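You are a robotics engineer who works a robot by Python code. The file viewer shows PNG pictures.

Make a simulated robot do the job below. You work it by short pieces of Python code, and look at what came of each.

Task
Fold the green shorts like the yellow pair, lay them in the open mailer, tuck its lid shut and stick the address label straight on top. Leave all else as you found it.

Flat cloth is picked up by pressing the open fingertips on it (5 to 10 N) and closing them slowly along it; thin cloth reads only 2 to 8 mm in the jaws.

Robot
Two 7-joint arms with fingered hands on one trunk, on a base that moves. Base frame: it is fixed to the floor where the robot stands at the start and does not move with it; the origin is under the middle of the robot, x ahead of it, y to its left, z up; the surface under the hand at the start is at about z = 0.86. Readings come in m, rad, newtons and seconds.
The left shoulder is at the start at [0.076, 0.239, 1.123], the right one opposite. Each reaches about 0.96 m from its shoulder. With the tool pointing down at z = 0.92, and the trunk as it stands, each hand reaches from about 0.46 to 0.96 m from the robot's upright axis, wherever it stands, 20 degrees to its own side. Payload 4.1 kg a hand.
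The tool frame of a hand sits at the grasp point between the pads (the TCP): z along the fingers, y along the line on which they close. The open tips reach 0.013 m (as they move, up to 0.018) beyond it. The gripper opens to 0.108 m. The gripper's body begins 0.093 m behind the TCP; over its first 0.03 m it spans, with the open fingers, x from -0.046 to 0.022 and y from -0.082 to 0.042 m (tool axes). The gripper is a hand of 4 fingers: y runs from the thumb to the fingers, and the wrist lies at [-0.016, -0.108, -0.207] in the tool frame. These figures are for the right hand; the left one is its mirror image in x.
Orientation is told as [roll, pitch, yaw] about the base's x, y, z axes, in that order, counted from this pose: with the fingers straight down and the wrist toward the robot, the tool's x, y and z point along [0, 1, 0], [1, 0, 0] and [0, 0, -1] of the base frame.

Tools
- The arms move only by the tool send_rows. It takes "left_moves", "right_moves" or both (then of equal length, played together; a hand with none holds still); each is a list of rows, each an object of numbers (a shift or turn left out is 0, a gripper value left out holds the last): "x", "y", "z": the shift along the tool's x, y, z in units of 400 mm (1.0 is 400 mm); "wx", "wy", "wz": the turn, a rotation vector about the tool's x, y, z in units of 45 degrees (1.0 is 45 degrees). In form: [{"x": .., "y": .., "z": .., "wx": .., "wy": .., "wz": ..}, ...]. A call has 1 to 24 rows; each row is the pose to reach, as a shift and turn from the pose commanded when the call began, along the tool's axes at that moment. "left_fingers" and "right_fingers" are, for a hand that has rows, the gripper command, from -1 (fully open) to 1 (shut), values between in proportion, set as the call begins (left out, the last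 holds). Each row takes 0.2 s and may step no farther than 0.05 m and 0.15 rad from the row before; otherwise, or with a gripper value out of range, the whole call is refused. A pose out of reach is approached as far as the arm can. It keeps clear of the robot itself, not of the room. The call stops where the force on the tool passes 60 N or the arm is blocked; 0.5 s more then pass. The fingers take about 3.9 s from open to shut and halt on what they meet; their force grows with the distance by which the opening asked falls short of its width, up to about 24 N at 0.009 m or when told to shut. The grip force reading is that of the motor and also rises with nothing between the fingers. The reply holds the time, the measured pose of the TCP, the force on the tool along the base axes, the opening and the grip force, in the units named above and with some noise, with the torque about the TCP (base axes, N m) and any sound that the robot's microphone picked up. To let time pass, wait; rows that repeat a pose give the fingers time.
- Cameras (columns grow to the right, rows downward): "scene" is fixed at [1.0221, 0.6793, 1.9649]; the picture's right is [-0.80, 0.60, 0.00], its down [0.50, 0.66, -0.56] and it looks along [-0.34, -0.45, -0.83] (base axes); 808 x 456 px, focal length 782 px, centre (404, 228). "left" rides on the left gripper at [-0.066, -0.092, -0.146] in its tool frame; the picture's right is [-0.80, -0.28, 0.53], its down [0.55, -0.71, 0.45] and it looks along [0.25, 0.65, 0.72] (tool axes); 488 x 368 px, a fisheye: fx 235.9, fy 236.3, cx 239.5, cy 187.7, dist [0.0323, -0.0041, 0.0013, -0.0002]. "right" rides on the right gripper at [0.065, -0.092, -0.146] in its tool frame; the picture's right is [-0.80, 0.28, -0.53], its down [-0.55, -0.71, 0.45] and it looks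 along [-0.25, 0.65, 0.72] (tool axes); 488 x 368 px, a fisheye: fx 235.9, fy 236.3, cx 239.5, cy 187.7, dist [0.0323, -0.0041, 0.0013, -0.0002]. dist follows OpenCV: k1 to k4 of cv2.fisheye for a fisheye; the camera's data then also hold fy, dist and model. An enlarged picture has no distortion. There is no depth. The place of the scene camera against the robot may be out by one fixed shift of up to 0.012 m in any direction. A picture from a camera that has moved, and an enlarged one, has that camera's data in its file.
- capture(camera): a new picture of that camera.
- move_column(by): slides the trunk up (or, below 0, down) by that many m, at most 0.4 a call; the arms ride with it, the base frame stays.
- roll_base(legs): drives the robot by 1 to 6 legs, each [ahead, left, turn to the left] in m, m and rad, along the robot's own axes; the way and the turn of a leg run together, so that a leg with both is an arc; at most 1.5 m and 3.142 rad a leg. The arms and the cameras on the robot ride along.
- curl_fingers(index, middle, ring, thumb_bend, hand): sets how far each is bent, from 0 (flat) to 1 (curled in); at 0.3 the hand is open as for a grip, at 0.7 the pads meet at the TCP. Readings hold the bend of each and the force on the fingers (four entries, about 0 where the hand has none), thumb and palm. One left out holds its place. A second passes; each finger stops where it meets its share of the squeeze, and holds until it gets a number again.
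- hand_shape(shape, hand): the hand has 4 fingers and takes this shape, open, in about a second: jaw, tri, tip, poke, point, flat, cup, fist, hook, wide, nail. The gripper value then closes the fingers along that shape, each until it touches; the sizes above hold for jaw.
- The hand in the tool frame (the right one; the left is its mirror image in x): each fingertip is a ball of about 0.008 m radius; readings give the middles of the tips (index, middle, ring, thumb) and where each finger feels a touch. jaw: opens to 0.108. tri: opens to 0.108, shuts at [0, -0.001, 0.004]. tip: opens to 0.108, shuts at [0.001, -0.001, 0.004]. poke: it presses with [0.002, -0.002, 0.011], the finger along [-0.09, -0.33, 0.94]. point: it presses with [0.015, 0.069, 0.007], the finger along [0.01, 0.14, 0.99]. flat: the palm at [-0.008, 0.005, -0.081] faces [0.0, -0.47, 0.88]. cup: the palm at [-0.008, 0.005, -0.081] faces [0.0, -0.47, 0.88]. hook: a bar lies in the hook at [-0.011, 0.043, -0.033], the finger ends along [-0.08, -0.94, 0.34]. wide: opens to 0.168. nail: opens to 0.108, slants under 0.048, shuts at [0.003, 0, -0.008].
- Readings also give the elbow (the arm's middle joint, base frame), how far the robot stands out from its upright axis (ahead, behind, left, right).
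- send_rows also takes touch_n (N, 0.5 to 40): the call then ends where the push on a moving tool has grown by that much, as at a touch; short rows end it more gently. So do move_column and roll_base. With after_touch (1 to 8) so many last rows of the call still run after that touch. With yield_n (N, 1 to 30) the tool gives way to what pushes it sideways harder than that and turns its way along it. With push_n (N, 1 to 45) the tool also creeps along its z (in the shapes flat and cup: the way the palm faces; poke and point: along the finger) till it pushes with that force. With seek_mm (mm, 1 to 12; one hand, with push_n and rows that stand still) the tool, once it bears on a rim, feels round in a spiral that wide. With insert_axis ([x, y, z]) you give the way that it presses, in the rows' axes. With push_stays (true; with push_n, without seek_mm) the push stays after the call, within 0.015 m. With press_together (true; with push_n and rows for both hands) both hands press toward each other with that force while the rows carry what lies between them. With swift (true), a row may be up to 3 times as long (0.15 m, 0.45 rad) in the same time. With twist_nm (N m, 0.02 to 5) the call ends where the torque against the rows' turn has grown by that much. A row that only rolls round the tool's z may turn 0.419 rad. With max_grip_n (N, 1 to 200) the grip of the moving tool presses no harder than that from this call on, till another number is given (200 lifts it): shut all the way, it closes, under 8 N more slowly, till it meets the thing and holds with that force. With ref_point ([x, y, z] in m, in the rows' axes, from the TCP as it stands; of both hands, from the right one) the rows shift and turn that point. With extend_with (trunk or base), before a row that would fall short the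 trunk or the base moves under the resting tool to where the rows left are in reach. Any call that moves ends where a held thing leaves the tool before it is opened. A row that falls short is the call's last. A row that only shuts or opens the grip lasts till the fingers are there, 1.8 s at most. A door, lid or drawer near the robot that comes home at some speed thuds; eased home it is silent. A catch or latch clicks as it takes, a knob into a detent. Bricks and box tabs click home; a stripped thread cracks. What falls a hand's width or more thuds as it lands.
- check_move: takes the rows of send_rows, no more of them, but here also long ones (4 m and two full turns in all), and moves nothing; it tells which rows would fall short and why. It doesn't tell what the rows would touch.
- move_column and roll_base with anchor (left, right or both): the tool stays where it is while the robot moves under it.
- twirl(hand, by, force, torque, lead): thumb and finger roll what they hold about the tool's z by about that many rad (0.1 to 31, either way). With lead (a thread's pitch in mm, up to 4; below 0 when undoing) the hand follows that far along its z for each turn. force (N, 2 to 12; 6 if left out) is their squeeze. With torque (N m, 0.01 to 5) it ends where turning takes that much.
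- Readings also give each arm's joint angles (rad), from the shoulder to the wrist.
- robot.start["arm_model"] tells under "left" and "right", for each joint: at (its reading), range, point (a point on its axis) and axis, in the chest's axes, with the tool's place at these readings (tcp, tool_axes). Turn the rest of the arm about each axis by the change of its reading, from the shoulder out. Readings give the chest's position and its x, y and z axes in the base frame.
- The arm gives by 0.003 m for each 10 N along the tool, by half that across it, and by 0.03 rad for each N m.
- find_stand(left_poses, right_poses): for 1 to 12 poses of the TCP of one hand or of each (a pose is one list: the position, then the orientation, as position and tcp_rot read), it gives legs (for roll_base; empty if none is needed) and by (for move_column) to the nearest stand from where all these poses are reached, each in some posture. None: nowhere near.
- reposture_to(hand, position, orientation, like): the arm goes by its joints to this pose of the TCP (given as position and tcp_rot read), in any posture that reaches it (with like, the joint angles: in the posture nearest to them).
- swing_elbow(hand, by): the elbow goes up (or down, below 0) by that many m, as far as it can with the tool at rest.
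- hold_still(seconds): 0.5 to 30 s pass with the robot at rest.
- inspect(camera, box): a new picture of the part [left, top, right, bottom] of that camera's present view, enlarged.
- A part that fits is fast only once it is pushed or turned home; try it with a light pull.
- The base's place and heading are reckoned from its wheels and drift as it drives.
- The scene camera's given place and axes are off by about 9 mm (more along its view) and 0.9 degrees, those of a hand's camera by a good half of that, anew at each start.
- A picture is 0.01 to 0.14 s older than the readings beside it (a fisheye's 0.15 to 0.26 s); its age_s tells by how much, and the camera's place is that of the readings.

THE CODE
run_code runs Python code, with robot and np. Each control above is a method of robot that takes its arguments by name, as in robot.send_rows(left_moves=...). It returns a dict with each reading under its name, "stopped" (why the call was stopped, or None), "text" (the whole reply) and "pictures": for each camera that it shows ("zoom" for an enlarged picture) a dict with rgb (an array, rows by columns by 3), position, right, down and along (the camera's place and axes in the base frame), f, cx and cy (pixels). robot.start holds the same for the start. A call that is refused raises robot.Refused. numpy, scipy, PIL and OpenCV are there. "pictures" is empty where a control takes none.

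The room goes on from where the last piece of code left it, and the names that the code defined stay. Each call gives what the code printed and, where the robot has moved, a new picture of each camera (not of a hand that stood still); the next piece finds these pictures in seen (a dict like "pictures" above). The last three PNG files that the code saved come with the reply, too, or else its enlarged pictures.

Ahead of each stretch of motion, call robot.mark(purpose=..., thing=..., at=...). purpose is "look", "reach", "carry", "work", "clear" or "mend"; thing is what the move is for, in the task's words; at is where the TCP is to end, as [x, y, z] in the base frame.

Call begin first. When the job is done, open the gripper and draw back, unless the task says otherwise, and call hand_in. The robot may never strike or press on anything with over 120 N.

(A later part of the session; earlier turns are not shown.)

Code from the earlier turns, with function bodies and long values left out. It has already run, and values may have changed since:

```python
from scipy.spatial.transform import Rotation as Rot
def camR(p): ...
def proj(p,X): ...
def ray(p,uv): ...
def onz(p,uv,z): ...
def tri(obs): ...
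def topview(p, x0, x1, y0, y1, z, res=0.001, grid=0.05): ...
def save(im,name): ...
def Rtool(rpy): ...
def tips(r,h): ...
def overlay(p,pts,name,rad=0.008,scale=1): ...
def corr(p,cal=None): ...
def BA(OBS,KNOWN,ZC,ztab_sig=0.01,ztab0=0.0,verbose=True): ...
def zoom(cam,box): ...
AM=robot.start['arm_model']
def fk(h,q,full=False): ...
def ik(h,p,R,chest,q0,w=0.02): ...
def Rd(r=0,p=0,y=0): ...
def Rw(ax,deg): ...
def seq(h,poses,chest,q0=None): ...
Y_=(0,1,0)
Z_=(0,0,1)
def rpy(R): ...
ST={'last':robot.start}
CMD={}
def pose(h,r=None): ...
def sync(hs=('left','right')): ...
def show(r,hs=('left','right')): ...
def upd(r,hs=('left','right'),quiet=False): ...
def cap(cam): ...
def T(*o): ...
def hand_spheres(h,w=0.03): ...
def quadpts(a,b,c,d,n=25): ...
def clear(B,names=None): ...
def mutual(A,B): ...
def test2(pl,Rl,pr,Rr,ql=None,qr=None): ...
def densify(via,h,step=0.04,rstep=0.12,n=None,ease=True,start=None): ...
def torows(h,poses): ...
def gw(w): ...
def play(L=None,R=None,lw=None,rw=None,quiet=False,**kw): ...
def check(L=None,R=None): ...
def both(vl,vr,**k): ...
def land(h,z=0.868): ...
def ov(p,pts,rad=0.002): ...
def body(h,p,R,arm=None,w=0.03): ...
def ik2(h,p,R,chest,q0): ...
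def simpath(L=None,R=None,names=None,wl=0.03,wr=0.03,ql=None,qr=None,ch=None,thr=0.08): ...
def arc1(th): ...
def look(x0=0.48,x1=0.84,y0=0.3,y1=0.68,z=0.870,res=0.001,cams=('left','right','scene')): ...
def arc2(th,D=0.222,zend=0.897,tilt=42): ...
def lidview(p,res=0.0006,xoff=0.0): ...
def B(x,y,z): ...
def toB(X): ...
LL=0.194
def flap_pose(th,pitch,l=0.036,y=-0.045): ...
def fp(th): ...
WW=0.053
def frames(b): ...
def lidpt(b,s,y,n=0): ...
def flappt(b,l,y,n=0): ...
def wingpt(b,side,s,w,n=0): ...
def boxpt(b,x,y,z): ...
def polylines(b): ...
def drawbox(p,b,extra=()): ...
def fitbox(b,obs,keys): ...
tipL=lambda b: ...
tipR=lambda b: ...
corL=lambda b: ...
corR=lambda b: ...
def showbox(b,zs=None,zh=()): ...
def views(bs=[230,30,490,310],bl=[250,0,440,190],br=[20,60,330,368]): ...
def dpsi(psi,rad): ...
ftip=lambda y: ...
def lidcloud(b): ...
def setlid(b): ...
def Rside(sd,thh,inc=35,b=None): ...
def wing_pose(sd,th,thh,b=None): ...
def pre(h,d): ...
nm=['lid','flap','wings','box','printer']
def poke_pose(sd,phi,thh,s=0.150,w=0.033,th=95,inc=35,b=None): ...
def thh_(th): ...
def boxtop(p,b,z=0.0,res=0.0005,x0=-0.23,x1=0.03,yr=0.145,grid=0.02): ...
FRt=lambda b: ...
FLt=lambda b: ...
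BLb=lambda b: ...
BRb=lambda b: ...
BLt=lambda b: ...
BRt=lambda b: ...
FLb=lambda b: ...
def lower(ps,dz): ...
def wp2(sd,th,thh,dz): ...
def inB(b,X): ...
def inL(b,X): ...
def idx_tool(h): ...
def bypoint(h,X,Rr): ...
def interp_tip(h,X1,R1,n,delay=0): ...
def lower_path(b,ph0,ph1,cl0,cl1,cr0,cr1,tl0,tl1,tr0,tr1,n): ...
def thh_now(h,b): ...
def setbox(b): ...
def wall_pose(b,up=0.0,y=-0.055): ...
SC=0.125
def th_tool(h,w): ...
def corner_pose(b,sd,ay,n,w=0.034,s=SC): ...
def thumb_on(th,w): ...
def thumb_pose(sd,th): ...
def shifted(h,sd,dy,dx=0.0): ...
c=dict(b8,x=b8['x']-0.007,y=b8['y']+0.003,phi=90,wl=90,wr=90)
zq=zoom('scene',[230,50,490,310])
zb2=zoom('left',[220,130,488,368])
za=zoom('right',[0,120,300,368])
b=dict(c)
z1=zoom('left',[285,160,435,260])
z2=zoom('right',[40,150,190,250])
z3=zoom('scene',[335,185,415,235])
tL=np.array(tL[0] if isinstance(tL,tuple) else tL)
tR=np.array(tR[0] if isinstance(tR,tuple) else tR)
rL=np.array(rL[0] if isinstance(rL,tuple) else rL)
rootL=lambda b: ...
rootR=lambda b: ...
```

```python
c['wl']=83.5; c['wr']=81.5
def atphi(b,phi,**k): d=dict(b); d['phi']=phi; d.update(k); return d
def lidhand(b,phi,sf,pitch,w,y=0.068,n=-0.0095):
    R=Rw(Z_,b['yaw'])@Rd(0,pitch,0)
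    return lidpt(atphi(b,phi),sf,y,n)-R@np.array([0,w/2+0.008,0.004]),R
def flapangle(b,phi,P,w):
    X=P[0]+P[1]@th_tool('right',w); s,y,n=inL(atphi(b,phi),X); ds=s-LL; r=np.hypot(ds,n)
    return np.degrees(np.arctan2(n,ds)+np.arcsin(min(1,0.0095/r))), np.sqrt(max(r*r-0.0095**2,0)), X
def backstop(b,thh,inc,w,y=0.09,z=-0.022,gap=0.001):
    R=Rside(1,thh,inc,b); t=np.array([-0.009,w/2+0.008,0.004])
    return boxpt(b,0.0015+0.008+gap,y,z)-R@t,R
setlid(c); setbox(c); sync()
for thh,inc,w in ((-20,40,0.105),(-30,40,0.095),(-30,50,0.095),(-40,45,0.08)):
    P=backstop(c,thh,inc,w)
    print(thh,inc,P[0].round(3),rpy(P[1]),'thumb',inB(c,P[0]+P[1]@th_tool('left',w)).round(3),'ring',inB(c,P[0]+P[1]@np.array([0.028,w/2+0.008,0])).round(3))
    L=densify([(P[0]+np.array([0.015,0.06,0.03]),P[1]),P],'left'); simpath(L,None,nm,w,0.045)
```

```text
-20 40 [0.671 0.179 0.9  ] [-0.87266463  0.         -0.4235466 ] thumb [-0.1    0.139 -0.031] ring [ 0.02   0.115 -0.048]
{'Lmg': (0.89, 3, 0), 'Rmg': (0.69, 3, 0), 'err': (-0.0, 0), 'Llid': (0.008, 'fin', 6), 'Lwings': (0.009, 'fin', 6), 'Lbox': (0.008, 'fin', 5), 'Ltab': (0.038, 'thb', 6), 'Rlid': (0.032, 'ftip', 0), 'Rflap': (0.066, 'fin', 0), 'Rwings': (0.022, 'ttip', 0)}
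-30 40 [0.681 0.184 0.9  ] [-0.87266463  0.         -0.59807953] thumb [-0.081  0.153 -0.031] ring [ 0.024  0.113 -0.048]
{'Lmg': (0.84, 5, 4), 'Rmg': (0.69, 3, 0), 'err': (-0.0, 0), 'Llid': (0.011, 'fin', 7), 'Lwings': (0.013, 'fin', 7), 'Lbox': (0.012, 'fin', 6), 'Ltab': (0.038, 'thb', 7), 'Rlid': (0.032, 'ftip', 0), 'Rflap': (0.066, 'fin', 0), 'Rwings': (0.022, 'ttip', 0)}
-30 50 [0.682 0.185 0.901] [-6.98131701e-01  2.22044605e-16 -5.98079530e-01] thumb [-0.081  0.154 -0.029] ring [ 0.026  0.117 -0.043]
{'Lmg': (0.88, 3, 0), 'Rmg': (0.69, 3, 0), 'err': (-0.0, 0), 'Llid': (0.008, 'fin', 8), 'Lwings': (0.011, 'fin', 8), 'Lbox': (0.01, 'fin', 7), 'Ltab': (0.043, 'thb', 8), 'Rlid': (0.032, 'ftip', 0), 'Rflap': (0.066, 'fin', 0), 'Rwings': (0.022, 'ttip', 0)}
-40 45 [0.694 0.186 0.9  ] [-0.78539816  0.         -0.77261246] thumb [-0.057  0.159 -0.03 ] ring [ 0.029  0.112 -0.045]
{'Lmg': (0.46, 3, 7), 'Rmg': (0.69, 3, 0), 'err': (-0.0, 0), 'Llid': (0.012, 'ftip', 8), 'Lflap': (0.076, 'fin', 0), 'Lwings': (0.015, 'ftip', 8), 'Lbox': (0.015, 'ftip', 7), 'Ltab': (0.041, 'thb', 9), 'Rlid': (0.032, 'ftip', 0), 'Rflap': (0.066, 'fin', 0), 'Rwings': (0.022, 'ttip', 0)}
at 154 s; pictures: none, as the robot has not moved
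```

```python
WO=0.098
PL=backstop(c,-30,40,0.095,y=0.081,z=-0.02,gap=0.0015)
PR=lidhand(c,90,0.172,4,WO,n=-0.018)
yawb=c['yaw']
vR=[((0.680,-0.105,1.092),Rw(Z_,yawb)@Rd(27,2,0)),((0.670,-0.06,1.112),Rw(Z_,yawb)@Rd(4,4,0)),(lidhand(c,90,0.182,4,WO,y=0.0,n=-0.021)),PR]
vL=[((0.706,0.212,0.985),Rside(1,-14,38,c)),(PL[0]+np.array([0.012,0.015,0.012]),Rside(1,-27,40,c)),PL]
R=densify(vR,'right',step=0.035,rstep=0.11); L=densify(vL,'left',n=len(R))
print(len(R))
def simrows(L,R,wl0,wl1,wr0,wr1,bs=None,names=nm):
    ch=np.array(ST['last']['chest position']); ql=ST['last']['left_joint angles']; qr=ST['last']['right_joint angles']
    for i in range(len(L or R)):
        t=0.2*(i+1); wl=wl0+np.clip(wl1-wl0,-0.0277*t,0.0277*t); wr=wr0+np.clip(wr1-wr0,-0.0277*t,0.0277*t)
        if bs is not None: setlid(bs[i])
        pl,Rl=L[i] if L else CMD['left']; pr,Rr=R[i] if R else CMD['right']
        a=ik2('left',pl,Rl,ch,ql); b_=ik2('right',pr,Rr,ch,qr); ql=a[0]; qr=b_[0]
        A=body('left',pl,Rl,a[2],wl); B=body('right',pr,Rr,b_[2],wr)
        f=lambda d:min(((v[0],k,v[1]) for k,v in d.items()))
        print(i,np.round(pr,3),'L',f(clear(A,names)),'R',{k:v for k,v in clear(B,names).items() if v[0]<0.02},'mut',mutual(A,B)[0],'mg',round(a[3].min(),2),round(b_[3].min(),2),int(b_[3].argmin()),round(max(a[1],b_[1]),3))
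    setlid(c)
simrows(L,R,0.042,0.095,0.045,WO)
```

```text
16
0 [ 0.689 -0.096  1.059] L (0.021, 'wings', 'ttip') R {} mut 0.267 mg 0.85 0.67 3 0.0
1 [ 0.687 -0.1    1.065] L (0.024, 'wings', 'ttip') R {} mut 0.272 mg 0.88 0.64 3 0.0
2 [ 0.686 -0.102  1.071] L (0.027, 'wings', 'ttip') R {} mut 0.277 mg 0.91 0.61 3 0.0
3 [ 0.684 -0.104  1.078] L (0.03, 'wings', 'ttip') R {} mut 0.281 mg 0.95 0.58 3 0.0
4 [ 0.682 -0.105  1.085] L (0.032, 'wings', 'ttip') R {} mut 0.284 mg 0.99 0.56 3 0.0
5 [ 0.68  -0.105  1.093] L (0.036, 'wings', 'ttip') R {} mut 0.287 mg 1.04 0.54 3 0.0
6 [ 0.677 -0.1    1.099] L (0.035, 'lid', 'ftip') R {} mut 0.286 mg 1.08 0.53 3 0.0
7 [ 0.674 -0.089  1.105] L (0.034, 'lid', 'ftip') R {} mut 0.279 mg 1.04 0.53 3 0.0
8 [ 0.67  -0.068  1.111] L (0.031, 'lid', 'ftip') R {} mut 0.265 mg 1.01 0.55 3 0.0
9 [ 0.67  -0.031  1.114] L (0.028, 'lid', 'ftip') R {} mut 0.236 mg 0.99 0.59 3 0.0
10 [0.67  0.005 1.115] L (0.023, 'lid', 'ftip') R {'lid': (0.017, 'ftip'), 'flap': (0.019, 'fin')} mut 0.211 mg 0.98 0.63 3 0.0
11 [0.67  0.036 1.116] L (0.02, 'lid', 'ftip') R {'lid': (0.015, 'ftip'), 'flap': (0.017, 'fin')} mut 0.193 mg 0.97 0.64 5 0.0
12 [0.67  0.064 1.116] L (0.018, 'lid', 'ftip') R {'lid': (0.013, 'ftip'), 'flap': (0.015, 'fin')} mut 0.176 mg 0.96 0.62 5 0.0
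13 [0.67  0.088 1.114] L (0.016, 'lid', 'ftip') R {'lid': (0.011, 'ftip'), 'flap': (0.013, 'fin')} mut 0.162 mg 0.96 0.61 5 0.0
14 [0.671 0.108 1.11 ] L (0.014, 'lid', 'fin') R {'lid': (0.011, 'ftip'), 'flap': (0.011, 'fin')} mut 0.145 mg 0.96 0.61 5 0.0
15 [0.672 0.127 1.106] L (0.01, 'lid', 'fin') R {'lid': (0.01, 'fin'), 'flap': (0.01, 'fin')} mut 0.13 mg 0.96 0.61 5 0.0
at 154 s; pictures: none, as the robot has not moved
```

```python
sv=dict(CMD); CMD['left']=PL; CMD['right']=PR
plan=[(90,.172,4,WO),(80,.172,3,WO),(70,.172,2,WO),(60,.172,0,WO),(50,.172,-2,WO),(45,.172,-3,WO),(40,.170,-6,0.085),(35,.166,-10,0.07),(30,.160,-14,0.058),(26,.155,-18,0.05),(22,.149,-22,0.05),(18,.146,-25,0.05),(15,.146,-28,0.05),(12.5,.146,-30,0.05)]
ch=np.array(ST['last']['chest position']); qr=ST['last']['right_joint angles']; ql=ST['last']['left_joint angles']
a=ik2('left',PL[0],PL[1],ch,ql); A=body('left',PL[0],PL[1],a[2],0.095)
for ph,sf,pt,w in plan:
    P=lidhand(c,ph,sf,pt,w); tf,l_,X=flapangle(c,ph,P,w); b_=ik2('right',P[0],P[1],ch,qr); qr=b_[0]; B=body('right',P[0],P[1],b_[2],w)
    bb=atphi(c,ph,tf=max(60,tf) if l_<0.06 else 60); setlid(bb)
    print(ph,P[0].round(3),'tf %.0f l %.3f'%(tf,l_),'thumb',inB(c,X).round(3),'tip',inB(c,flappt(bb,0.057,0)).round(3),clear(B,['lid','flap','box']),mutual(A,B)[0],round(b_[3].min(),2),int(b_[3].argmin()),round(b_[1],3))
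setlid(c); CMD.update(sv)
```

```text
90 [0.663 0.128 1.106] tf 102 l 0.105 thumb [-0.104  0.065  0.181] tip [-0.049  0.     0.223] {'lid': (0.002, 'fin'), 'flap': (0.002, 'fin'), 'box': (0.17, 'ftip')} 0.13 0.55 5 0.0
80 [0.633 0.13  1.104] tf 93 l 0.101 thumb [-0.134  0.065  0.178] tip [-0.087 -0.     0.211] {'lid': (0.004, 'ftip'), 'flap': (0.005, 'fin'), 'box': (0.168, 'ftip')} 0.129 0.5 5 0.0
70 [0.604 0.132 1.097] tf 83 l 0.098 thumb [-0.164  0.065  0.17 ] tip [-0.122 -0.     0.192] {'lid': (0.004, 'ftip'), 'flap': (0.009, 'fin'), 'box': (0.162, 'ftip')} 0.119 0.45 5 0.0
60 [0.576 0.135 1.084] tf 74 l 0.095 thumb [-0.192  0.065  0.155] tip [-0.154  0.     0.168] {'lid': (0.004, 'ftip'), 'flap': (0.011, 'fin'), 'box': (0.146, 'ttip')} 0.114 0.4 5 0.0
50 [0.55  0.136 1.066] tf 64 l 0.093 thumb [-0.217  0.065  0.135] tip [-0.181 -0.     0.139] {'lid': (0.004, 'ftip'), 'flap': (0.014, 'fin'), 'box': (0.128, 'ttip')} 0.112 0.35 5 0.0
45 [0.538 0.137 1.055] tf 59 l 0.092 thumb [-0.229  0.065  0.123] tip [-0.192  0.     0.122] {'lid': (0.004, 'ftip'), 'flap': (0.015, 'fin'), 'box': (0.119, 'ttip')} 0.112 0.32 5 0.0
40 [0.536 0.137 1.041] tf 60 l 0.078 thumb [-0.225  0.065  0.107] tip [-0.202 -0.     0.105] {'lid': (0.004, 'ftip'), 'flap': (0.015, 'ttip'), 'box': (0.102, 'ttip')} 0.113 0.31 5 0.0
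35 [0.537 0.137 1.025] tf 65 l 0.060 thumb [-0.215  0.065  0.089] tip [-0.208 -0.     0.082] {'lid': (0.002, 'ftip'), 'flap': (0.003, 'ttip'), 'box': (0.082, 'ttip')} 0.114 0.29 5 0.0
30 [0.54  0.137 1.009] tf 76 l 0.045 thumb [-0.206  0.065  0.071] tip [-0.207  0.     0.056] {'lid': (0.003, 'ftip'), 'flap': (0.002, 'ttip'), 'box': (0.063, 'ttip')} 0.115 0.27 5 0.0
26 [0.543 0.137 0.996] tf 91 l 0.036 thumb [-0.198  0.065  0.057] tip [-0.199 -0.     0.034] {'lid': (0.004, 'ftip'), 'flap': (0.002, 'ttip'), 'box': (0.048, 'ttip')} 0.116 0.25 5 0.0
22 [0.544 0.137 0.982] tf 100 l 0.034 thumb [-0.196  0.065  0.041] tip [-0.191 -0.     0.017] {'lid': (0.002, 'ftip'), 'flap': (0.002, 'ttip'), 'box': (0.032, 'ttip')} 0.108 0.23 5 0.0
18 [0.543 0.137 0.97 ] tf 104 l 0.033 thumb [-0.196  0.065  0.027] tip [-0.188 -0.     0.003] {'lid': (0.002, 'ftip'), 'flap': (0.002, 'ttip'), 'box': (0.018, 'ttip')} 0.101 0.2 5 0.0
15 [0.541 0.137 0.961] tf 104 l 0.033 thumb [-0.197  0.065  0.017] tip [-0.188 -0.    -0.007] {'lid': (0.002, 'ftip'), 'flap': (0.002, 'ttip'), 'box': (0.008, 'ttip')} 0.097 0.17 5 0.0
12.5 [0.539 0.137 0.954] tf 104 l 0.033 thumb [-0.198  0.065  0.009] tip [-0.188 -0.    -0.015] {'lid': (0.002, 'ftip'), 'flap': (0.002, 'ttip'), 'box': (0.001, 'ttip')} 0.094 0.15 5 0.0
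at 154 s; pictures: none, as the robot has not moved
```

```python
YP=0.06
PR=lidhand(c,90,0.172,4,WO,y=YP,n=-0.016)
vR[-1]=PR
R=densify(vR,'right',step=0.035,rstep=0.11); L=densify(vL,'left',n=len(R))
robot.mark(purpose='reach',thing='mailer lid',at=[float(v) for v in PR[0]])
r=play(L,R,lw=0.095,rw=WO)
if not r['stopped'] and abs(r['right_width']-WO)<0.008:
    n=18; u=np.arange(1,n+1)/n; u=u-0.5*np.sin(2*np.pi*u)/(2*np.pi)
    R=[lidhand(c,92-54*x,0.172,4-8*x,WO,y=YP) for x in u]
    robot.mark(purpose='work',thing='mailer lid',at=[float(v) for v in R[-1][0]])
    r=play(None,R)
    print(r['right_finger forces'],r['left_finger forces'])
```

```text
t 158.5 stopped: None
  left [0.6816, 0.1754, 0.9016] rpy [-49.7, -0.2, -34.1] F [-0.2, 1.2, 1.5] M [0.35, 0.15, 0.09] w 0.0933 g 0.1 ff [0.0, 0.0, 0.1, 0.0, 0.0, 0.1]
     q [0.805, 0.574, -0.691, 1.072, 1.892, -1.025, -0.195] elb [0.359, 0.45, 1.12]
  right [0.6689, 0.1208, 1.1066] rpy [0.0, 3.8, -4.1] F [1.0, -0.4, -0.2] M [0.11, 0.26, 0.2] w 0.0972 g 0.1 ff [0.0, 0.0, 0.1, 0.0, 0.0, 0.0]
     q [1.585, 0.504, -1.503, 1.712, 1.018, -1.382, 1.709] elb [0.461, -0.214, 1.362]
  > left joints allow a turn about the tool's z of: [0.349, -2.094]
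  > right joints allow a turn about the tool's z of: [1.571, -2.443]
t 162.6 stopped: None
  right [0.5223, 0.1303, 1.0479] rpy [0.0, -5.6, -3.9] F [-1.4, -4.3, 18.8] M [0.02, -0.14, 0.51] w 0.0981 g 0.1 ff [2.1, 0.0, 14.3, 0.0, 11.0, 0.0]
     q [1.496, 0.443, -1.655, 2.152, 0.696, -1.677, 2.173] elb [0.462, -0.204, 1.316]
  > right_touch: [[0.0091, 0.0333, -0.0622], -, [-0.0325, 0.0417, -0.0606], [0.0108, -0.0254, -0.0724]]
  > right joints allow a turn about the tool's z of: [0.873, -3.491]
[2.1, 0.0, 14.3, 0.0, 11.0, 0.0] [0.0, 0.0, 0.1, 0.0, 0.0, 0.0]
at 163 s; pictures: scene, right, left
```

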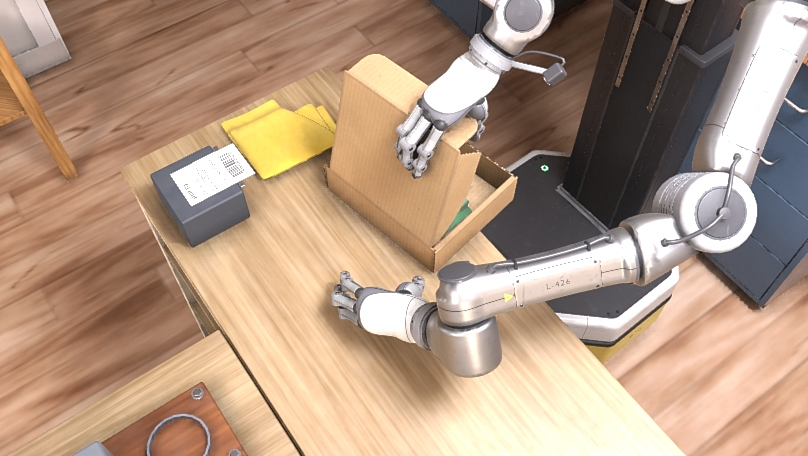

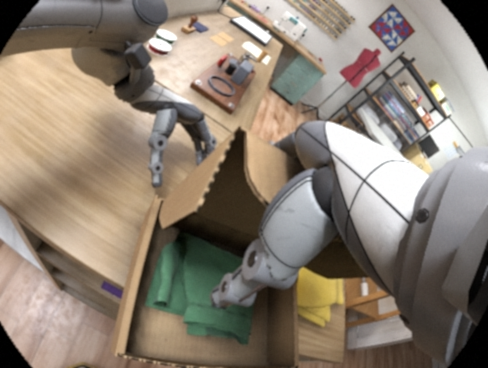

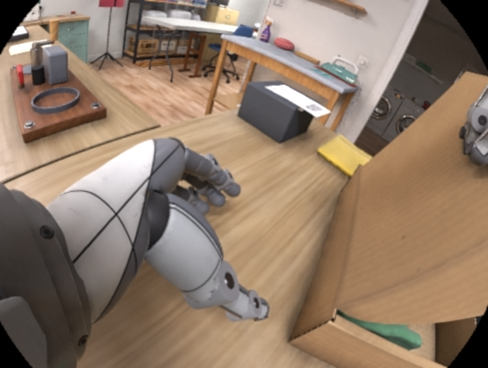

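```python
zs=zoom('scene',[290,40,550,290]); zl=zoom('left',[270,60,488,368]); zr=zoom('right',[90,110,350,368])
save(zs['rgb'],'g.png'); save(np.hstack([zl['rgb'],zr['rgb']]),'h.png')
```

```text
at 163 s; pictures: g.png, h.png
```

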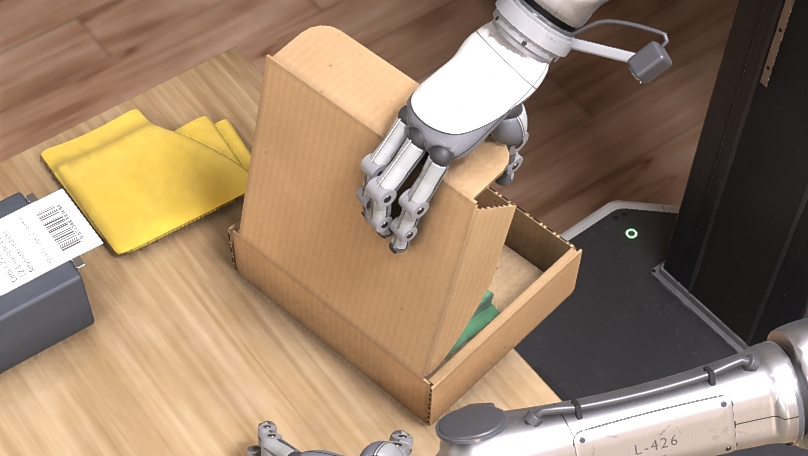

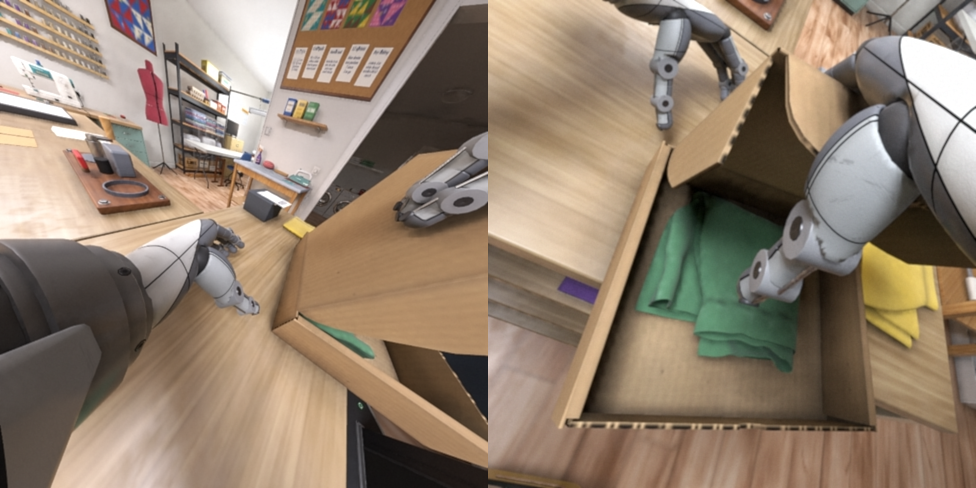

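```python
obs=[(zs,(428,378),BLt),(zs,(430,422),BLb),(zs,(229,230),BRt),(zs,(236,268),BRb),(zs,(581,251),FLt),(zs,(476,202),corL),(zs,(267,56),corR),(zl,(298,314),BLt),(zl,(273,331),BLb),(zr,(75,427),FLt),(zr,(387,429),FRt),(zr,(180,146),BLt),(zr,(293,50),corL)]
d=fitbox(atphi(c,70,x=0.6),obs,['x','y','yaw','phi'])
print(T((zs,(581,251)),(zr,(75,427))),T((zs,(428,378)),(zl,(298,314)),(zr,(180,146))),T((zs,(430,422)),(zl,(273,331))))
showbox(d,zs,(zl,zr))
for n_,f in (('FL',FLb),('FR',FRt),('BL',BLb),('BR',BRb)): print(n_,f(d).round(3))
print('centre',boxpt(d,-0.098,0,0))
print(inL(d,pose('right')[0]), [inL(d,t).round(3) for t in tips(ST['last'],'right')])
print('table edge',onz(corr(zs),(515,350),0.8635),onz(corr(zs),(555,395),0.8635),onz(corr(zs),(235,47),0.8635))
```

```text
{'x': 0.6108, 'y': 0.0741, 'yaw': 9.0224, 'phi': 74.4444} res mm [6.2 1.2 2.1 0.6 4.1 1.9 1.5 3.8 2.5 1.1 2.4 2.7 2.3]
[0.3956 0.1647 0.9196] [0.001 0.001]
[0.5917 0.1907 0.9258] [0.0021 0.0009 0.0025]
[0.5892 0.1918 0.8536] [0.0004 0.0004]
[0.39560283 0.16466805 0.91961334] [0.59169108 0.19074064 0.92584938] [0.5892442  0.19178394 0.8536284 ]
FL [0.397 0.164 0.864]
FR [ 0.435 -0.077  0.925]
BL [0.593 0.195 0.864]
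BR [ 0.631 -0.046  0.864]
centre [0.51401751 0.05868527 0.926     ]
[0.13851044 0.0694298  0.04302043] [array([ 0.124,  0.066, -0.013]), array([ 0.125,  0.047, -0.009]), array([ 0.13 ,  0.029, -0.008]), array([0.146, 0.075, 0.1  ])]
table edge [0.48446474 0.18457469 0.8635    ] [0.4878113  0.24258668 0.8635    ] [ 0.46657948 -0.28616206  0.8635    ]
at 163 s; pictures: g.png, e.png
```

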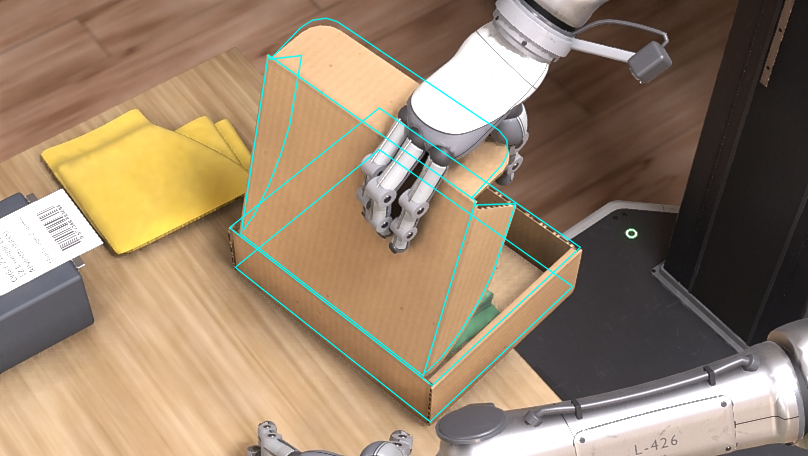

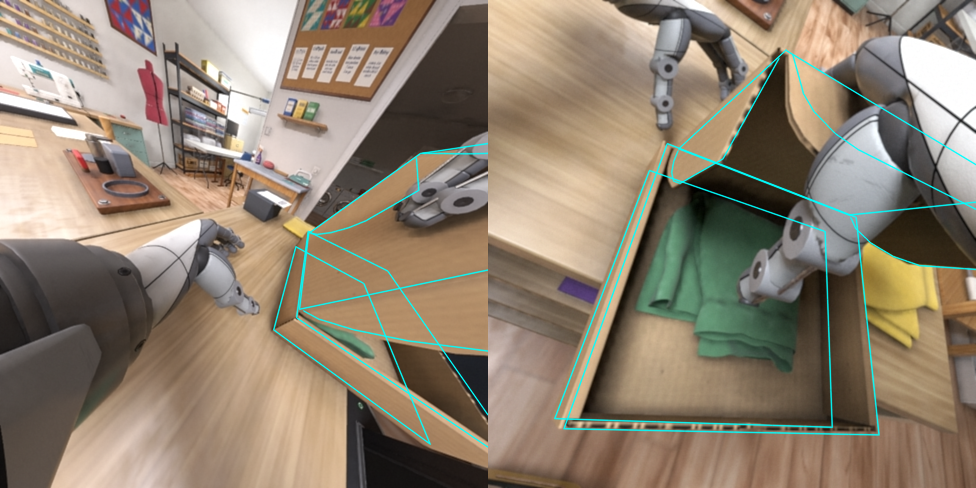

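```python
d['tf']=72
def wallgrip(b,xb,out,back,up=-0.014,yawoff=0):
    Rb=Rw(Z_,b['yaw']); R=Rb@Rw(Y_,-back)@Rw(Z_,-90+yawoff)@Rd(0,-out,0)
    return boxpt(b,xb,0.119,up),R
P=wallgrip(d,-0.165,20,20); print(P[1].round(2))
home=dict(c); home.update(x=0.7085,y=0.0555,yaw=-2.5)
ch=np.array(ST['last']['chest position']); ql=ST['last']['left_joint angles']; qr=ST['last']['right_joint angles']
sync()
for out,back in ((20,0),(20,20),(20,30),(30,20),(15,35)):
    s_=''
    for bb,PRr,wr in ((d,CMD['right'],0.098),(atphi(home,60,tf=95),lidhand(home,60,0.172,0,0.04,y=0.05),0.04)):
        P=wallgrip(bb,-0.165,out,back); setlid(bb); setbox(bb)
        a=ik2('left',P[0],P[1],ch,ql); b_=ik2('right',PRr[0],PRr[1],ch,qr)
        A=body('left',P[0],P[1],a[2],0.03); B=body('right',PRr[0],PRr[1],b_[2],wr)
        print(out,back,P[0].round(3),np.round(a[0],2),'err',round(a[1],3),'mg',round(a[3].min(),2),int(a[3].argmin()),clear(A,['lid','flap','wings']),mutual(A,B))
```

```text
[[ 0.93  0.03  0.37]
 [ 0.15 -0.95 -0.29]
 [ 0.34  0.32 -0.88]]
20 0 [0.429 0.166 0.912] [ 0.33  0.96 -0.81  2.22  1.32 -0.69 -0.55] err 0.0 mg 0.29 3 {'lid': (0.088, 'kn'), 'flap': (0.093, 'palm'), 'wings': (0.035, 'kn')} (0.035, 'kn', 'ttip')
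20 0 [0.549 0.182 0.912] [ 0.56  0.76 -0.66  1.72  1.77 -1.07 -1.05] err 0.0 mg 0.79 3 {'lid': (0.059, 'kn'), 'flap': (0.042, 'palm'), 'wings': (0.006, 'kn')} (0.087, 'kn', 'ttip')
20 20 [0.429 0.166 0.912] [ 0.2   0.95 -0.87  2.31  0.83 -0.57 -0.53] err 0.0 mg 0.2 3 {'lid': (0.118, 'kn'), 'flap': (0.104, 'kn'), 'wings': (0.065, 'kn')} (0.036, 'kn', 'ttip')
20 20 [0.549 0.182 0.912] [ 0.45  0.83 -0.68  1.91  1.59 -0.83 -1.2 ] err 0.0 mg 0.6 3 {'lid': (0.083, 'kn'), 'flap': (0.042, 'kn'), 'wings': (0.03, 'kn')} (0.084, 'kn', 'ttip')
20 30 [0.429 0.166 0.912] [ 0.11  0.92 -0.88  2.32  0.6  -0.51 -0.57] err 0.0 mg 0.19 3 {'lid': (0.127, 'fin'), 'flap': (0.113, 'kn'), 'wings': (0.079, 'fin')} (0.046, 'kn', 'ttip')
20 30 [0.549 0.182 0.912] [ 0.39  0.85 -0.7   1.98  1.51 -0.7  -1.3 ] err 0.0 mg 0.54 3 {'lid': (0.098, 'kn'), 'flap': (0.05, 'kn'), 'wings': (0.045, 'kn')} (0.09, 'kn', 'ttip')
30 20 [0.429 0.166 0.912] [ 0.15  0.96 -0.76  2.26  1.31 -0.46 -0.98] err 0.0 mg 0.25 3 {'lid': (0.119, 'fin'), 'flap': (0.109, 'kn'), 'wings': (0.067, 'fin')} (0.045, 'fin', 'ttip')
30 20 [0.549 0.182 0.912] [ 0.38  0.74 -0.51  1.79  1.83 -0.97 -1.47] err 0.0 mg 0.73 3 {'lid': (0.087, 'kn'), 'flap': (0.051, 'kn'), 'wings': (0.036, 'kn')} (0.095, 'fin', 'ttip')
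15 35 [0.429 0.166 0.912] [ 0.09  0.88 -0.92  2.34  0.33 -0.59 -0.44] err 0.0 mg 0.18 3 {'lid': (0.129, 'ftip'), 'flap': (0.117, 'kn'), 'wings': (0.084, 'fin')} (0.048, 'kn', 'ttip')
15 35 [0.549 0.182 0.912] [ 0.4   0.89 -0.81  2.05  1.23 -0.58 -1.11] err 0.0 mg 0.46 3 {'lid': (0.105, 'kn'), 'flap': (0.054, 'kn'), 'wings': (0.053, 'kn')} (0.089, 'kn', 'ttip')
at 163 s; pictures: none, as the robot has not moved
```

```python
print(np.round(AM['right']['range'],2))
setlid(d); setbox(d)
XB=-0.170
PG=wallgrip(d,XB,22,25,up=-0.017)
Rm=lambda f:(Rot.from_rotvec(f*(Rot.from_matrix(PG[1])*Rot.from_matrix(CMD['left'][1]).inv()).as_rotvec())*Rot.from_matrix(CMD['left'][1])).as_matrix()
vL=[((0.668,0.225,0.935),Rm(0.15)),((0.56,0.262,0.965),Rm(0.55)),((0.445,0.205,0.972),Rm(0.95)),(PG[0]+np.array([-0.003,0.003,0.035]),PG[1]),PG]
L=densify(vL,'left',step=0.035,rstep=0.11); print(len(L))
ch=np.array(ST['last']['chest position']); ql=ST['last']['left_joint angles']; qr=ST['last']['right_joint angles']
b_=ik2('right',*CMD['right'],ch,qr); B=body('right',*CMD['right'],b_[2],0.098)
for i,P in enumerate(L):
    w=max(0.036,0.093-0.0277*0.2*(i+1)); a=ik2('left',P[0],P[1],ch,ql); ql=a[0]; A=body('left',P[0],P[1],a[2],w)
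    print(i,P[0].round(3),clear(A,['lid','wings','box']),mutual(A,B),round(a[3].min(),2),int(a[3].argmin()))
for ph,pt in ((60,17),(55,12),(50,7)):
    bb=atphi(home,ph,tf=60); setlid(bb); P=wallgrip(bb,XB,22,25,up=-0.017); a=ik2('left',P[0],P[1],ch,ql); A=body('left',P[0],P[1],a[2],0.01)
    Pr=lidhand(home,ph,0.178,pt,0.098,y=0.05); b_=ik2('right',Pr[0],Pr[1],ch,qr); B=body('right',Pr[0],Pr[1],b_[2],0.098)
    print(ph,clear(A,['lid','flap','wings']),mutual(A,B),np.round(b_[0],2),round(b_[3].min(),2),round(b_[1],3))
```

```text
[[-1.15  2.97]
 [-0.4   2.57]
 [-2.57  2.57]
 [ 0.03  2.51]
 [-2.86  2.86]
 [-2.01  2.01]
 [-3.    3.  ]]
19
0 [0.678 0.191 0.913] {'lid': (0.049, 'ttip'), 'wings': (0.05, 'ttip'), 'box': (0.045, 'ttip')} (0.132, 'cam', 'fin') 0.97 5
1 [0.675 0.207 0.923] {'lid': (0.057, 'ttip'), 'wings': (0.059, 'ttip'), 'box': (0.052, 'ttip')} (0.143, 'cam', 'fin') 0.96 5
2 [0.671 0.22  0.932] {'lid': (0.067, 'ttip'), 'wings': (0.068, 'ttip'), 'box': (0.06, 'ttip')} (0.15, 'fin', 'ftip') 0.97 5
3 [0.664 0.229 0.938] {'lid': (0.073, 'ttip'), 'wings': (0.073, 'ttip'), 'box': (0.066, 'ttip')} (0.141, 'fin', 'ftip') 0.98 5
4 [0.653 0.238 0.945] {'lid': (0.077, 'ttip'), 'wings': (0.078, 'ttip'), 'box': (0.07, 'ttip')} (0.129, 'fin', 'ftip') 1.0 4
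5 [0.636 0.246 0.951] {'lid': (0.066, 'ftip'), 'wings': (0.066, 'ftip'), 'box': (0.066, 'ftip')} (0.115, 'fin', 'ftip') 1.02 3
6 [0.615 0.254 0.956] {'lid': (0.051, 'ftip'), 'wings': (0.051, 'ftip'), 'box': (0.053, 'ftip')} (0.103, 'fin', 'ftip') 0.89 3
7 [0.59  0.259 0.961] {'lid': (0.042, 'ftip'), 'wings': (0.042, 'ftip'), 'box': (0.049, 'ftip')} (0.094, 'fin', 'ftip') 0.76 3
8 [0.566 0.262 0.964] {'lid': (0.042, 'fin'), 'wings': (0.041, 'fin'), 'box': (0.055, 'ftip')} (0.09, 'fin', 'ftip') 0.64 3
9 [0.544 0.26  0.967] {'lid': (0.047, 'fin'), 'wings': (0.042, 'fin'), 'box': (0.059, 'ftip')} (0.092, 'fin', 'ftip') 0.53 3
10 [0.522 0.254 0.968] {'lid': (0.05, 'fin'), 'wings': (0.037, 'fin'), 'box': (0.058, 'ftip')} (0.091, 'fin', 'ttip') 0.42 3
11 [0.502 0.245 0.97 ] {'lid': (0.048, 'fin'), 'wings': (0.033, 'fin'), 'box': (0.055, 'ftip')} (0.071, 'fin', 'ttip') 0.33 3
12 [0.482 0.233 0.971] {'lid': (0.056, 'fin'), 'wings': (0.026, 'fin'), 'box': (0.05, 'ftip')} (0.056, 'fin', 'ttip') 0.24 3
13 [0.462 0.219 0.972] {'lid': (0.07, 'fin'), 'wings': (0.022, 'fin'), 'box': (0.045, 'ftip')} (0.047, 'fin', 'ttip') 0.17 3
14 [0.442 0.201 0.971] {'lid': (0.09, 'fin'), 'wings': (0.037, 'fin'), 'box': (0.04, 'ftip')} (0.033, 'fin', 'ttip') 0.11 3
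15 [0.429 0.183 0.962] {'lid': (0.108, 'fin'), 'wings': (0.055, 'fin'), 'box': (0.031, 'ftip')} (0.022, 'fin', 'ttip') 0.09 3
16 [0.422 0.169 0.947] {'lid': (0.122, 'fin'), 'wings': (0.07, 'fin'), 'box': (0.018, 'ftip')} (0.024, 'fin', 'ttip') 0.1 3
17 [0.422 0.166 0.928] {'lid': (0.128, 'fin'), 'wings': (0.076, 'fin'), 'box': (0.005, 'ftip')} (0.035, 'fin', 'ttip') 0.14 3
18 [0.424 0.165 0.909] {'lid': (0.13, 'fin'), 'wings': (0.079, 'kn'), 'box': (-0.005, 'fin')} (0.047, 'kn', 'ttip') 0.19 3
60 {'lid': (0.097, 'kn'), 'flap': (0.077, 'kn'), 'wings': (0.044, 'kn')} (0.115, 'kn', 'ttip') [ 1.56  0.56 -1.42  1.88  1.25 -1.46  1.71] 0.55 0.0
55 {'lid': (0.083, 'kn'), 'flap': (0.062, 'kn'), 'wings': (0.031, 'kn')} (0.105, 'kn', 'ftip') [ 1.55  0.56 -1.46  1.98  1.12 -1.48  1.83] 0.53 0.0
50 {'lid': (0.068, 'kn'), 'flap': (0.048, 'kn'), 'wings': (0.017, 'kn')} (0.092, 'kn', 'ftip') [ 1.53  0.55 -1.51  2.06  0.99 -1.51  1.93] 0.45 0.0
at 163 s; pictures: none, as the robot has not moved
```

```python
setlid(d); setbox(d)
XB=-0.166; OUT,BK=20,17
PG=wallgrip(d,XB,OUT,BK,up=-0.017)
vL=[((0.668,0.225,0.932),Rm(0.15)),((0.56,0.258,0.955),Rm(0.55)),((0.462,0.225,0.960),Rm(0.92)),(PG[0]+np.array([0.002,0.008,0.033]),PG[1]),PG]
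L=densify(vL,'left',step=0.035,rstep=0.11); print(len(L))
ql=ST['last']['left_joint angles']
b_=ik2('right',*CMD['right'],ch,qr); B=body('right',*CMD['right'],b_[2],0.098)
for i,P in enumerate(L):
    w=max(0.036,0.093-0.0277*0.2*(i+1)); a=ik2('left',P[0],P[1],ch,ql); ql=a[0]; A=body('left',P[0],P[1],a[2],w)
    if i>8: print(i,P[0].round(3),clear(A,['wings','box']),mutual(A,B),round(a[3].min(),2),int(a[3].argmin()),inB(d,P[0]+P[1]@np.array([-0.009,w/2+0.008,0.004])).round(3),inB(d,P[0]+P[1]@th_tool('left',w)).round(3))
for ph,pt in ((60,17),(55,12)):
    bb=atphi(home,ph,tf=60); setlid(bb); P=wallgrip(bb,XB,OUT,BK,up=-0.017); a=ik2('left',P[0],P[1],ch,ql); A=body('left',P[0],P[1],a[2],0.01)
    print(ph,clear(A,['lid','flap','wings']))
print(check(L,None))
```

```text
17
9 [0.52  0.252 0.958] {'wings': (0.034, 'fin'), 'box': (0.049, 'ftip')} (0.091, 'fin', 'ttip') 0.47 3 [-0.065  0.162  0.038] [-0.064  0.214  0.02 ]
10 [0.499 0.245 0.959] {'wings': (0.033, 'fin'), 'box': (0.047, 'ftip')} (0.073, 'fin', 'ttip') 0.37 3 [-0.09   0.159  0.038] [-0.083  0.21   0.021]
11 [0.478 0.234 0.96 ] {'wings': (0.027, 'fin'), 'box': (0.042, 'ftip')} (0.059, 'fin', 'ttip') 0.28 3 [-0.114  0.153  0.038] [-0.104  0.203  0.022]
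12 [0.456 0.219 0.959] {'wings': (0.028, 'fin'), 'box': (0.034, 'ftip')} (0.047, 'fin', 'ttip') 0.2 3 [-0.139  0.141  0.037] [-0.126  0.191  0.022]
13 [0.441 0.197 0.954] {'wings': (0.035, 'fin'), 'box': (0.023, 'ftip')} (0.029, 'fin', 'ttip') 0.16 3 [-0.158  0.122  0.031] [-0.142  0.172  0.017]
14 [0.432 0.178 0.946] {'wings': (0.05, 'kn'), 'box': (0.019, 'ftip')} (0.018, 'fin', 'ttip') 0.14 3 [-0.171  0.105  0.022] [-0.154  0.154  0.009]
15 [0.429 0.168 0.928] {'wings': (0.056, 'kn'), 'box': (0.013, 'ftip')} (0.028, 'fin', 'ttip') 0.17 3 [-0.175  0.096  0.004] [-0.159  0.145 -0.008]
16 [0.428 0.166 0.909] {'wings': (0.062, 'kn'), 'box': (0.002, 'fin')} (0.036, 'kn', 'ttip') 0.21 3 [-0.176  0.093 -0.015] [-0.16   0.142 -0.027]
60 {'lid': (0.081, 'kn'), 'flap': (0.073, 'palm'), 'wings': (0.028, 'kn')}
55 {'lid': (0.068, 'kn'), 'flap': (0.059, 'palm'), 'wings': (0.016, 'kn')}
every row is in reach
left fingertips at the last pose, as now bent (base frame): [[0.425, 0.112, 0.921], [0.443, 0.114, 0.926], [0.459, 0.118, 0.934], [0.434, 0.218, 0.891]]
None
at 163 s; pictures: scene
```

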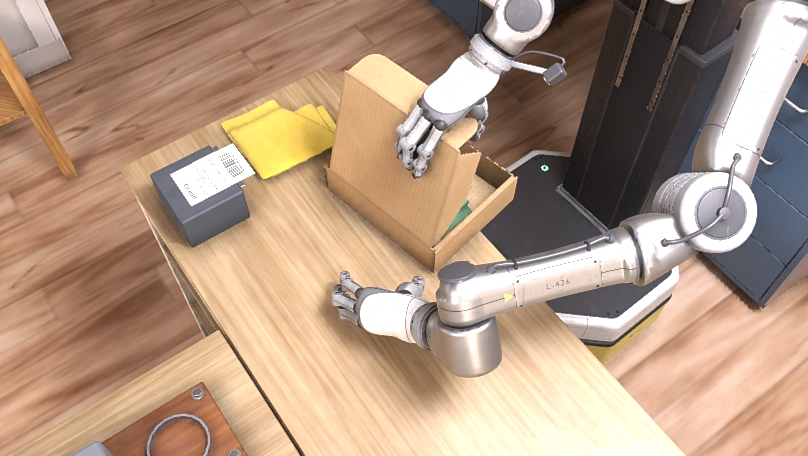

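```python
vL=[((0.668,0.225,0.932),Rm(0.15)),((0.56,0.258,0.952),Rm(0.55)),((0.460,0.225,0.956),Rm(0.92)),(PG[0]+np.array([0.001,0.009,0.030]),PG[1]),PG]
L=densify(vL,'left',step=0.035,rstep=0.11,n=19)
robot.mark(purpose='mend',thing='mailer',at=[float(v) for v in PG[0]])
r=play(L,None,lw=0.03)
if not r['stopped']:
    r=play([PG]*5,None,lw=0.0,max_grip_n=10)
print(r['right_contact_force'],r['left_finger forces'])
```

```text
t 167.7 stopped: None
  left [0.4295, 0.166, 0.9094] rpy [17.7, -19.4, -86.9] F [2.0, 0.5, 0.2] M [-0.06, 0.31, -0.1] w 0.0295 g 0.1 ff [0.1, 0.0, 0.1, 0.1, 0.0, 0.1]
     q [0.147, 0.873, -0.742, 2.307, 0.967, -0.691, -0.632] elb [0.132, 0.577, 1.064]
  > right_touch: [[0.0086, 0.0315, -0.0618], -, [-0.0323, 0.0407, -0.0607], [0.0114, -0.0266, -0.0726]]
  > left joints allow a turn about the tool's z of: [1.396, -1.396]
t 170.6 stopped: None
  left [0.4301, 0.1674, 0.9087] rpy [17.6, -19.2, -86.9] F [3.0, 3.0, 0.2] M [0.03, 0.34, -0.12] w 0.0059 g 9.7 ff [3.5, 1.3, 2.6, 0.1, 9.9, 0.0]
     q [0.148, 0.873, -0.744, 2.307, 0.967, -0.693, -0.632] elb [0.132, 0.577, 1.064]
  > left_touch: [[-0.0084, -0.0026, 0.0017], [0.0104, -0.0015, 0.0005], [0.0287, -0.0003, -0.0006], [-0.0002, -0.0125, 0.0055]]
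  > right_touch: [[0.0098, 0.0307, -0.0636], -, [-0.0327, 0.039, -0.0632], [0.0101, -0.0282, -0.0687]]
  > left joints allow a turn about the tool's z of: [1.396, -1.396]
[-1.0, -2.7, 12.8] [3.5, 1.3, 2.6, 0.1, 9.9, 0.0]
at 171 s; pictures: scene, left
```

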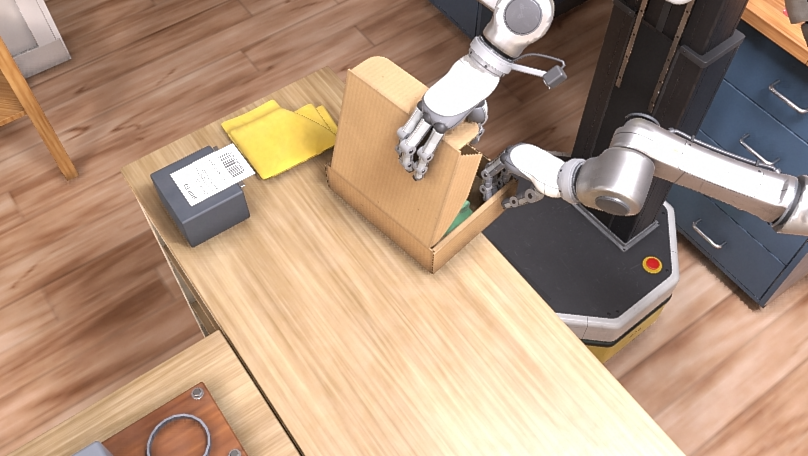

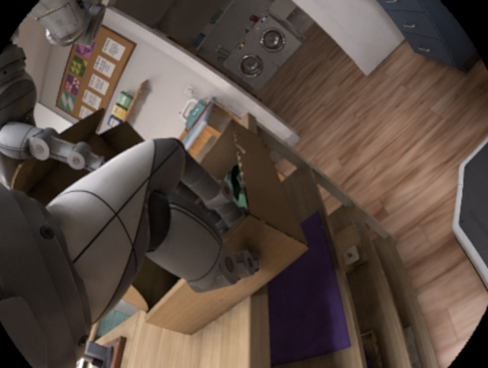

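```python
zs=zoom('scene',[290,40,550,290]); zr=zoom('right',[90,110,350,368])
save(zs['rgb'],'g.png'); save(np.hstack([zr['rgb'],drawbox(zr,d)]),'h.png')
```

```text
at 171 s; pictures: g.png, h.png
```

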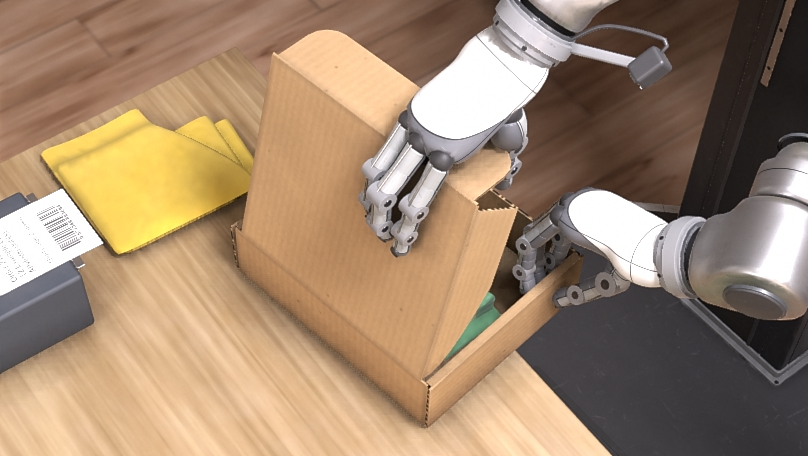

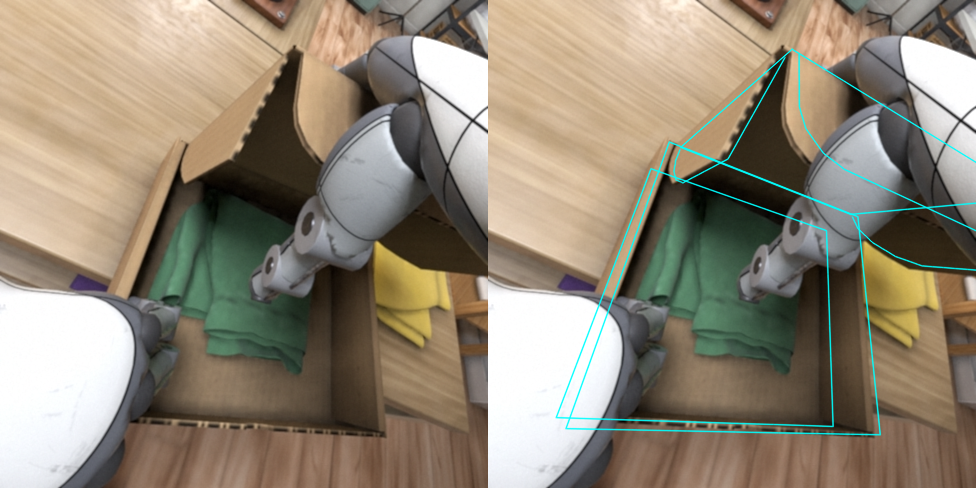

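```python
obs=[(zs,(426,383),BLt),(zs,(427,425),BLb),(zs,(231,225),BRt),(zs,(236,265),BRb),(zs,(582,256),FLt),(zs,(477,203),corL),(zs,(274,54),corR),(zr,(386,436),FRt),(zr,(180,142),BLt),(zr,(294,48),corL)]
d2=fitbox(d,obs,['x','y','yaw','phi'])
pl0,Rl0=CMD['left']; pr0,Rr0=CMD['right']
def boxT(b): return np.array([b['x'],b['y'],b['z']]),Rw(Z_,b['yaw'])
o0,B0=boxT(d2); prel=B0.T@(pl0-o0); Rrel=B0.T@Rl0
fin0=pr0+Rr0@np.array([0,WO/2+0.008,0.004]); s0,y0,n0=inL(d2,fin0); print(s0,y0,n0,rpy(Rr0))
def sm(x): x=np.clip(x,0,1); return x*x*(3-2*x)
N=24; L=[];R=[];bs=[]
for i in range(1,N+1):
    t=i/N; a=sm(t/0.3); g=sm((t-0.12)/0.88)
    bb=dict(d2)
    for k in ('x','y','yaw'): bb[k]=d2[k]+(home[k]-d2[k])*g
    bb['phi']=d2['phi']+(55-d2['phi'])*g; bb['tf']=60
    o,Bm=boxT(bb); L.append((o+Bm@prel,Bm@Rrel))
    Rr_=Rw(Z_,-4.27+(home['yaw']+4.27)*g)@Rd(0,-4+16*sm(t),0)
    X=lidpt(bb,s0+(0.174-s0)*a,y0+(0.052-y0)*g,n0+(-0.0095-n0)*g)
    R.append((X-Rr_@np.array([0,WO/2+0.008,0.004]),Rr_)); bs.append(bb)
simrows(L,R,0.006,0.006,WO,WO,bs,names=['lid','flap','wings'])
```

```text
{'x': 0.6111, 'y': 0.074, 'yaw': 7.4755, 'phi': 73.3851} res mm [3.9 1.6 2.5 2.9 3.3 1.6 1.1 0.9 3.8 3.2]
0.12540439671433065 0.0561569133209973 -0.011637965526817468 [-6.9388939e-18 -9.8000000e-02 -6.8000000e-02]
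0 [0.522 0.131 1.052] L (0.063, 'wings', 'kn') R {'lid': (-0.002, 'fin'), 'flap': (-0.002, 'palm')} mut 0.039 mg 0.21 0.35 5 0.0
1 [0.52  0.13  1.059] L (0.063, 'wings', 'kn') R {'lid': (-0.002, 'fin'), 'flap': (-0.001, 'fin')} mut 0.043 mg 0.21 0.34 5 0.0
2 [0.517 0.13  1.068] L (0.063, 'wings', 'kn') R {'lid': (-0.001, 'fin'), 'flap': (-0.0, 'fin')} mut 0.049 mg 0.21 0.33 5 0.0
3 [0.515 0.129 1.078] L (0.062, 'wings', 'kn') R {'lid': (0.002, 'fin'), 'flap': (0.007, 'fin')} mut 0.056 mg 0.21 0.33 5 0.0
4 [0.513 0.129 1.087] L (0.062, 'wings', 'kn') R {'lid': (0.001, 'ftip'), 'flap': (0.004, 'fin')} mut 0.064 mg 0.22 0.32 5 0.0
5 [0.513 0.128 1.094] L (0.06, 'wings', 'kn') R {'lid': (0.003, 'fin'), 'flap': (0.003, 'fin')} mut 0.071 mg 0.23 0.32 3 0.0
6 [0.514 0.127 1.098] L (0.059, 'wings', 'kn') R {'lid': (0.002, 'ftip'), 'flap': (0.004, 'fin')} mut 0.075 mg 0.24 0.33 3 0.0
7 [0.516 0.126 1.098] L (0.057, 'wings', 'kn') R {'lid': (0.002, 'ftip'), 'flap': (0.005, 'fin')} mut 0.077 mg 0.25 0.34 3 0.0
8 [0.519 0.124 1.098] L (0.054, 'wings', 'kn') R {'lid': (0.002, 'ftip'), 'flap': (0.005, 'fin')} mut 0.078 mg 0.27 0.35 3 0.0
9 [0.522 0.123 1.098] L (0.052, 'wings', 'kn') R {'lid': (0.002, 'ftip'), 'flap': (0.006, 'fin')} mut 0.08 mg 0.29 0.36 3 0.0
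10 [0.526 0.122 1.098] L (0.049, 'wings', 'kn') R {'lid': (0.002, 'ftip'), 'flap': (0.008, 'fin')} mut 0.082 mg 0.31 0.37 3 0.0
11 [0.529 0.121 1.097] L (0.046, 'wings', 'kn') R {'lid': (0.002, 'ftip'), 'flap': (0.009, 'fin')} mut 0.084 mg 0.34 0.39 3 0.0
12 [0.533 0.12  1.097] L (0.043, 'wings', 'kn') R {'lid': (0.002, 'ftip'), 'flap': (0.01, 'fin')} mut 0.086 mg 0.36 0.4 3 0.0
13 [0.537 0.119 1.096] L (0.04, 'wings', 'kn') R {'lid': (0.002, 'ftip'), 'flap': (0.01, 'fin')} mut 0.088 mg 0.39 0.42 3 0.0
14 [0.541 0.118 1.096] L (0.036, 'wings', 'kn') R {'lid': (0.002, 'ftip'), 'flap': (0.011, 'fin')} mut 0.09 mg 0.42 0.44 3 0.0
15 [0.545 0.117 1.095] L (0.033, 'wings', 'kn') R {'lid': (0.002, 'ftip'), 'flap': (0.012, 'fin')} mut 0.091 mg 0.45 0.45 3 0.0
16 [0.549 0.116 1.094] L (0.03, 'wings', 'kn') R {'lid': (0.002, 'ftip'), 'flap': (0.013, 'fin')} mut 0.093 mg 0.47 0.47 3 0.0
17 [0.552 0.115 1.093] L (0.027, 'wings', 'kn') R {'lid': (0.002, 'ftip'), 'flap': (0.014, 'ftip')} mut 0.094 mg 0.5 0.49 5 0.0
18 [0.555 0.115 1.092] L (0.025, 'wings', 'kn') R {'lid': (0.003, 'ftip'), 'flap': (0.014, 'ftip')} mut 0.095 mg 0.53 0.5 5 0.0
19 [0.558 0.115 1.091] L (0.022, 'wings', 'kn') R {'lid': (0.003, 'ftip'), 'flap': (0.014, 'ftip')} mut 0.095 mg 0.55 0.5 5 0.0
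20 [0.561 0.114 1.091] L (0.02, 'wings', 'kn') R {'lid': (0.003, 'ftip'), 'flap': (0.014, 'ftip')} mut 0.093 mg 0.57 0.51 5 0.0
21 [0.562 0.114 1.09 ] L (0.019, 'wings', 'kn') R {'lid': (0.003, 'ftip'), 'flap': (0.014, 'ftip')} mut 0.092 mg 0.58 0.51 5 0.0
22 [0.564 0.114 1.09 ] L (0.018, 'wings', 'kn') R {'lid': (0.003, 'ftip'), 'flap': (0.014, 'ftip')} mut 0.091 mg 0.59 0.52 5 0.0
23 [0.564 0.114 1.09 ] L (0.017, 'wings', 'kn') R {'lid': (0.003, 'ftip'), 'flap': (0.014, 'ftip')} mut 0.091 mg 0.6 0.52 5 0.0
at 171 s; pictures: none, as the robot has not moved
```

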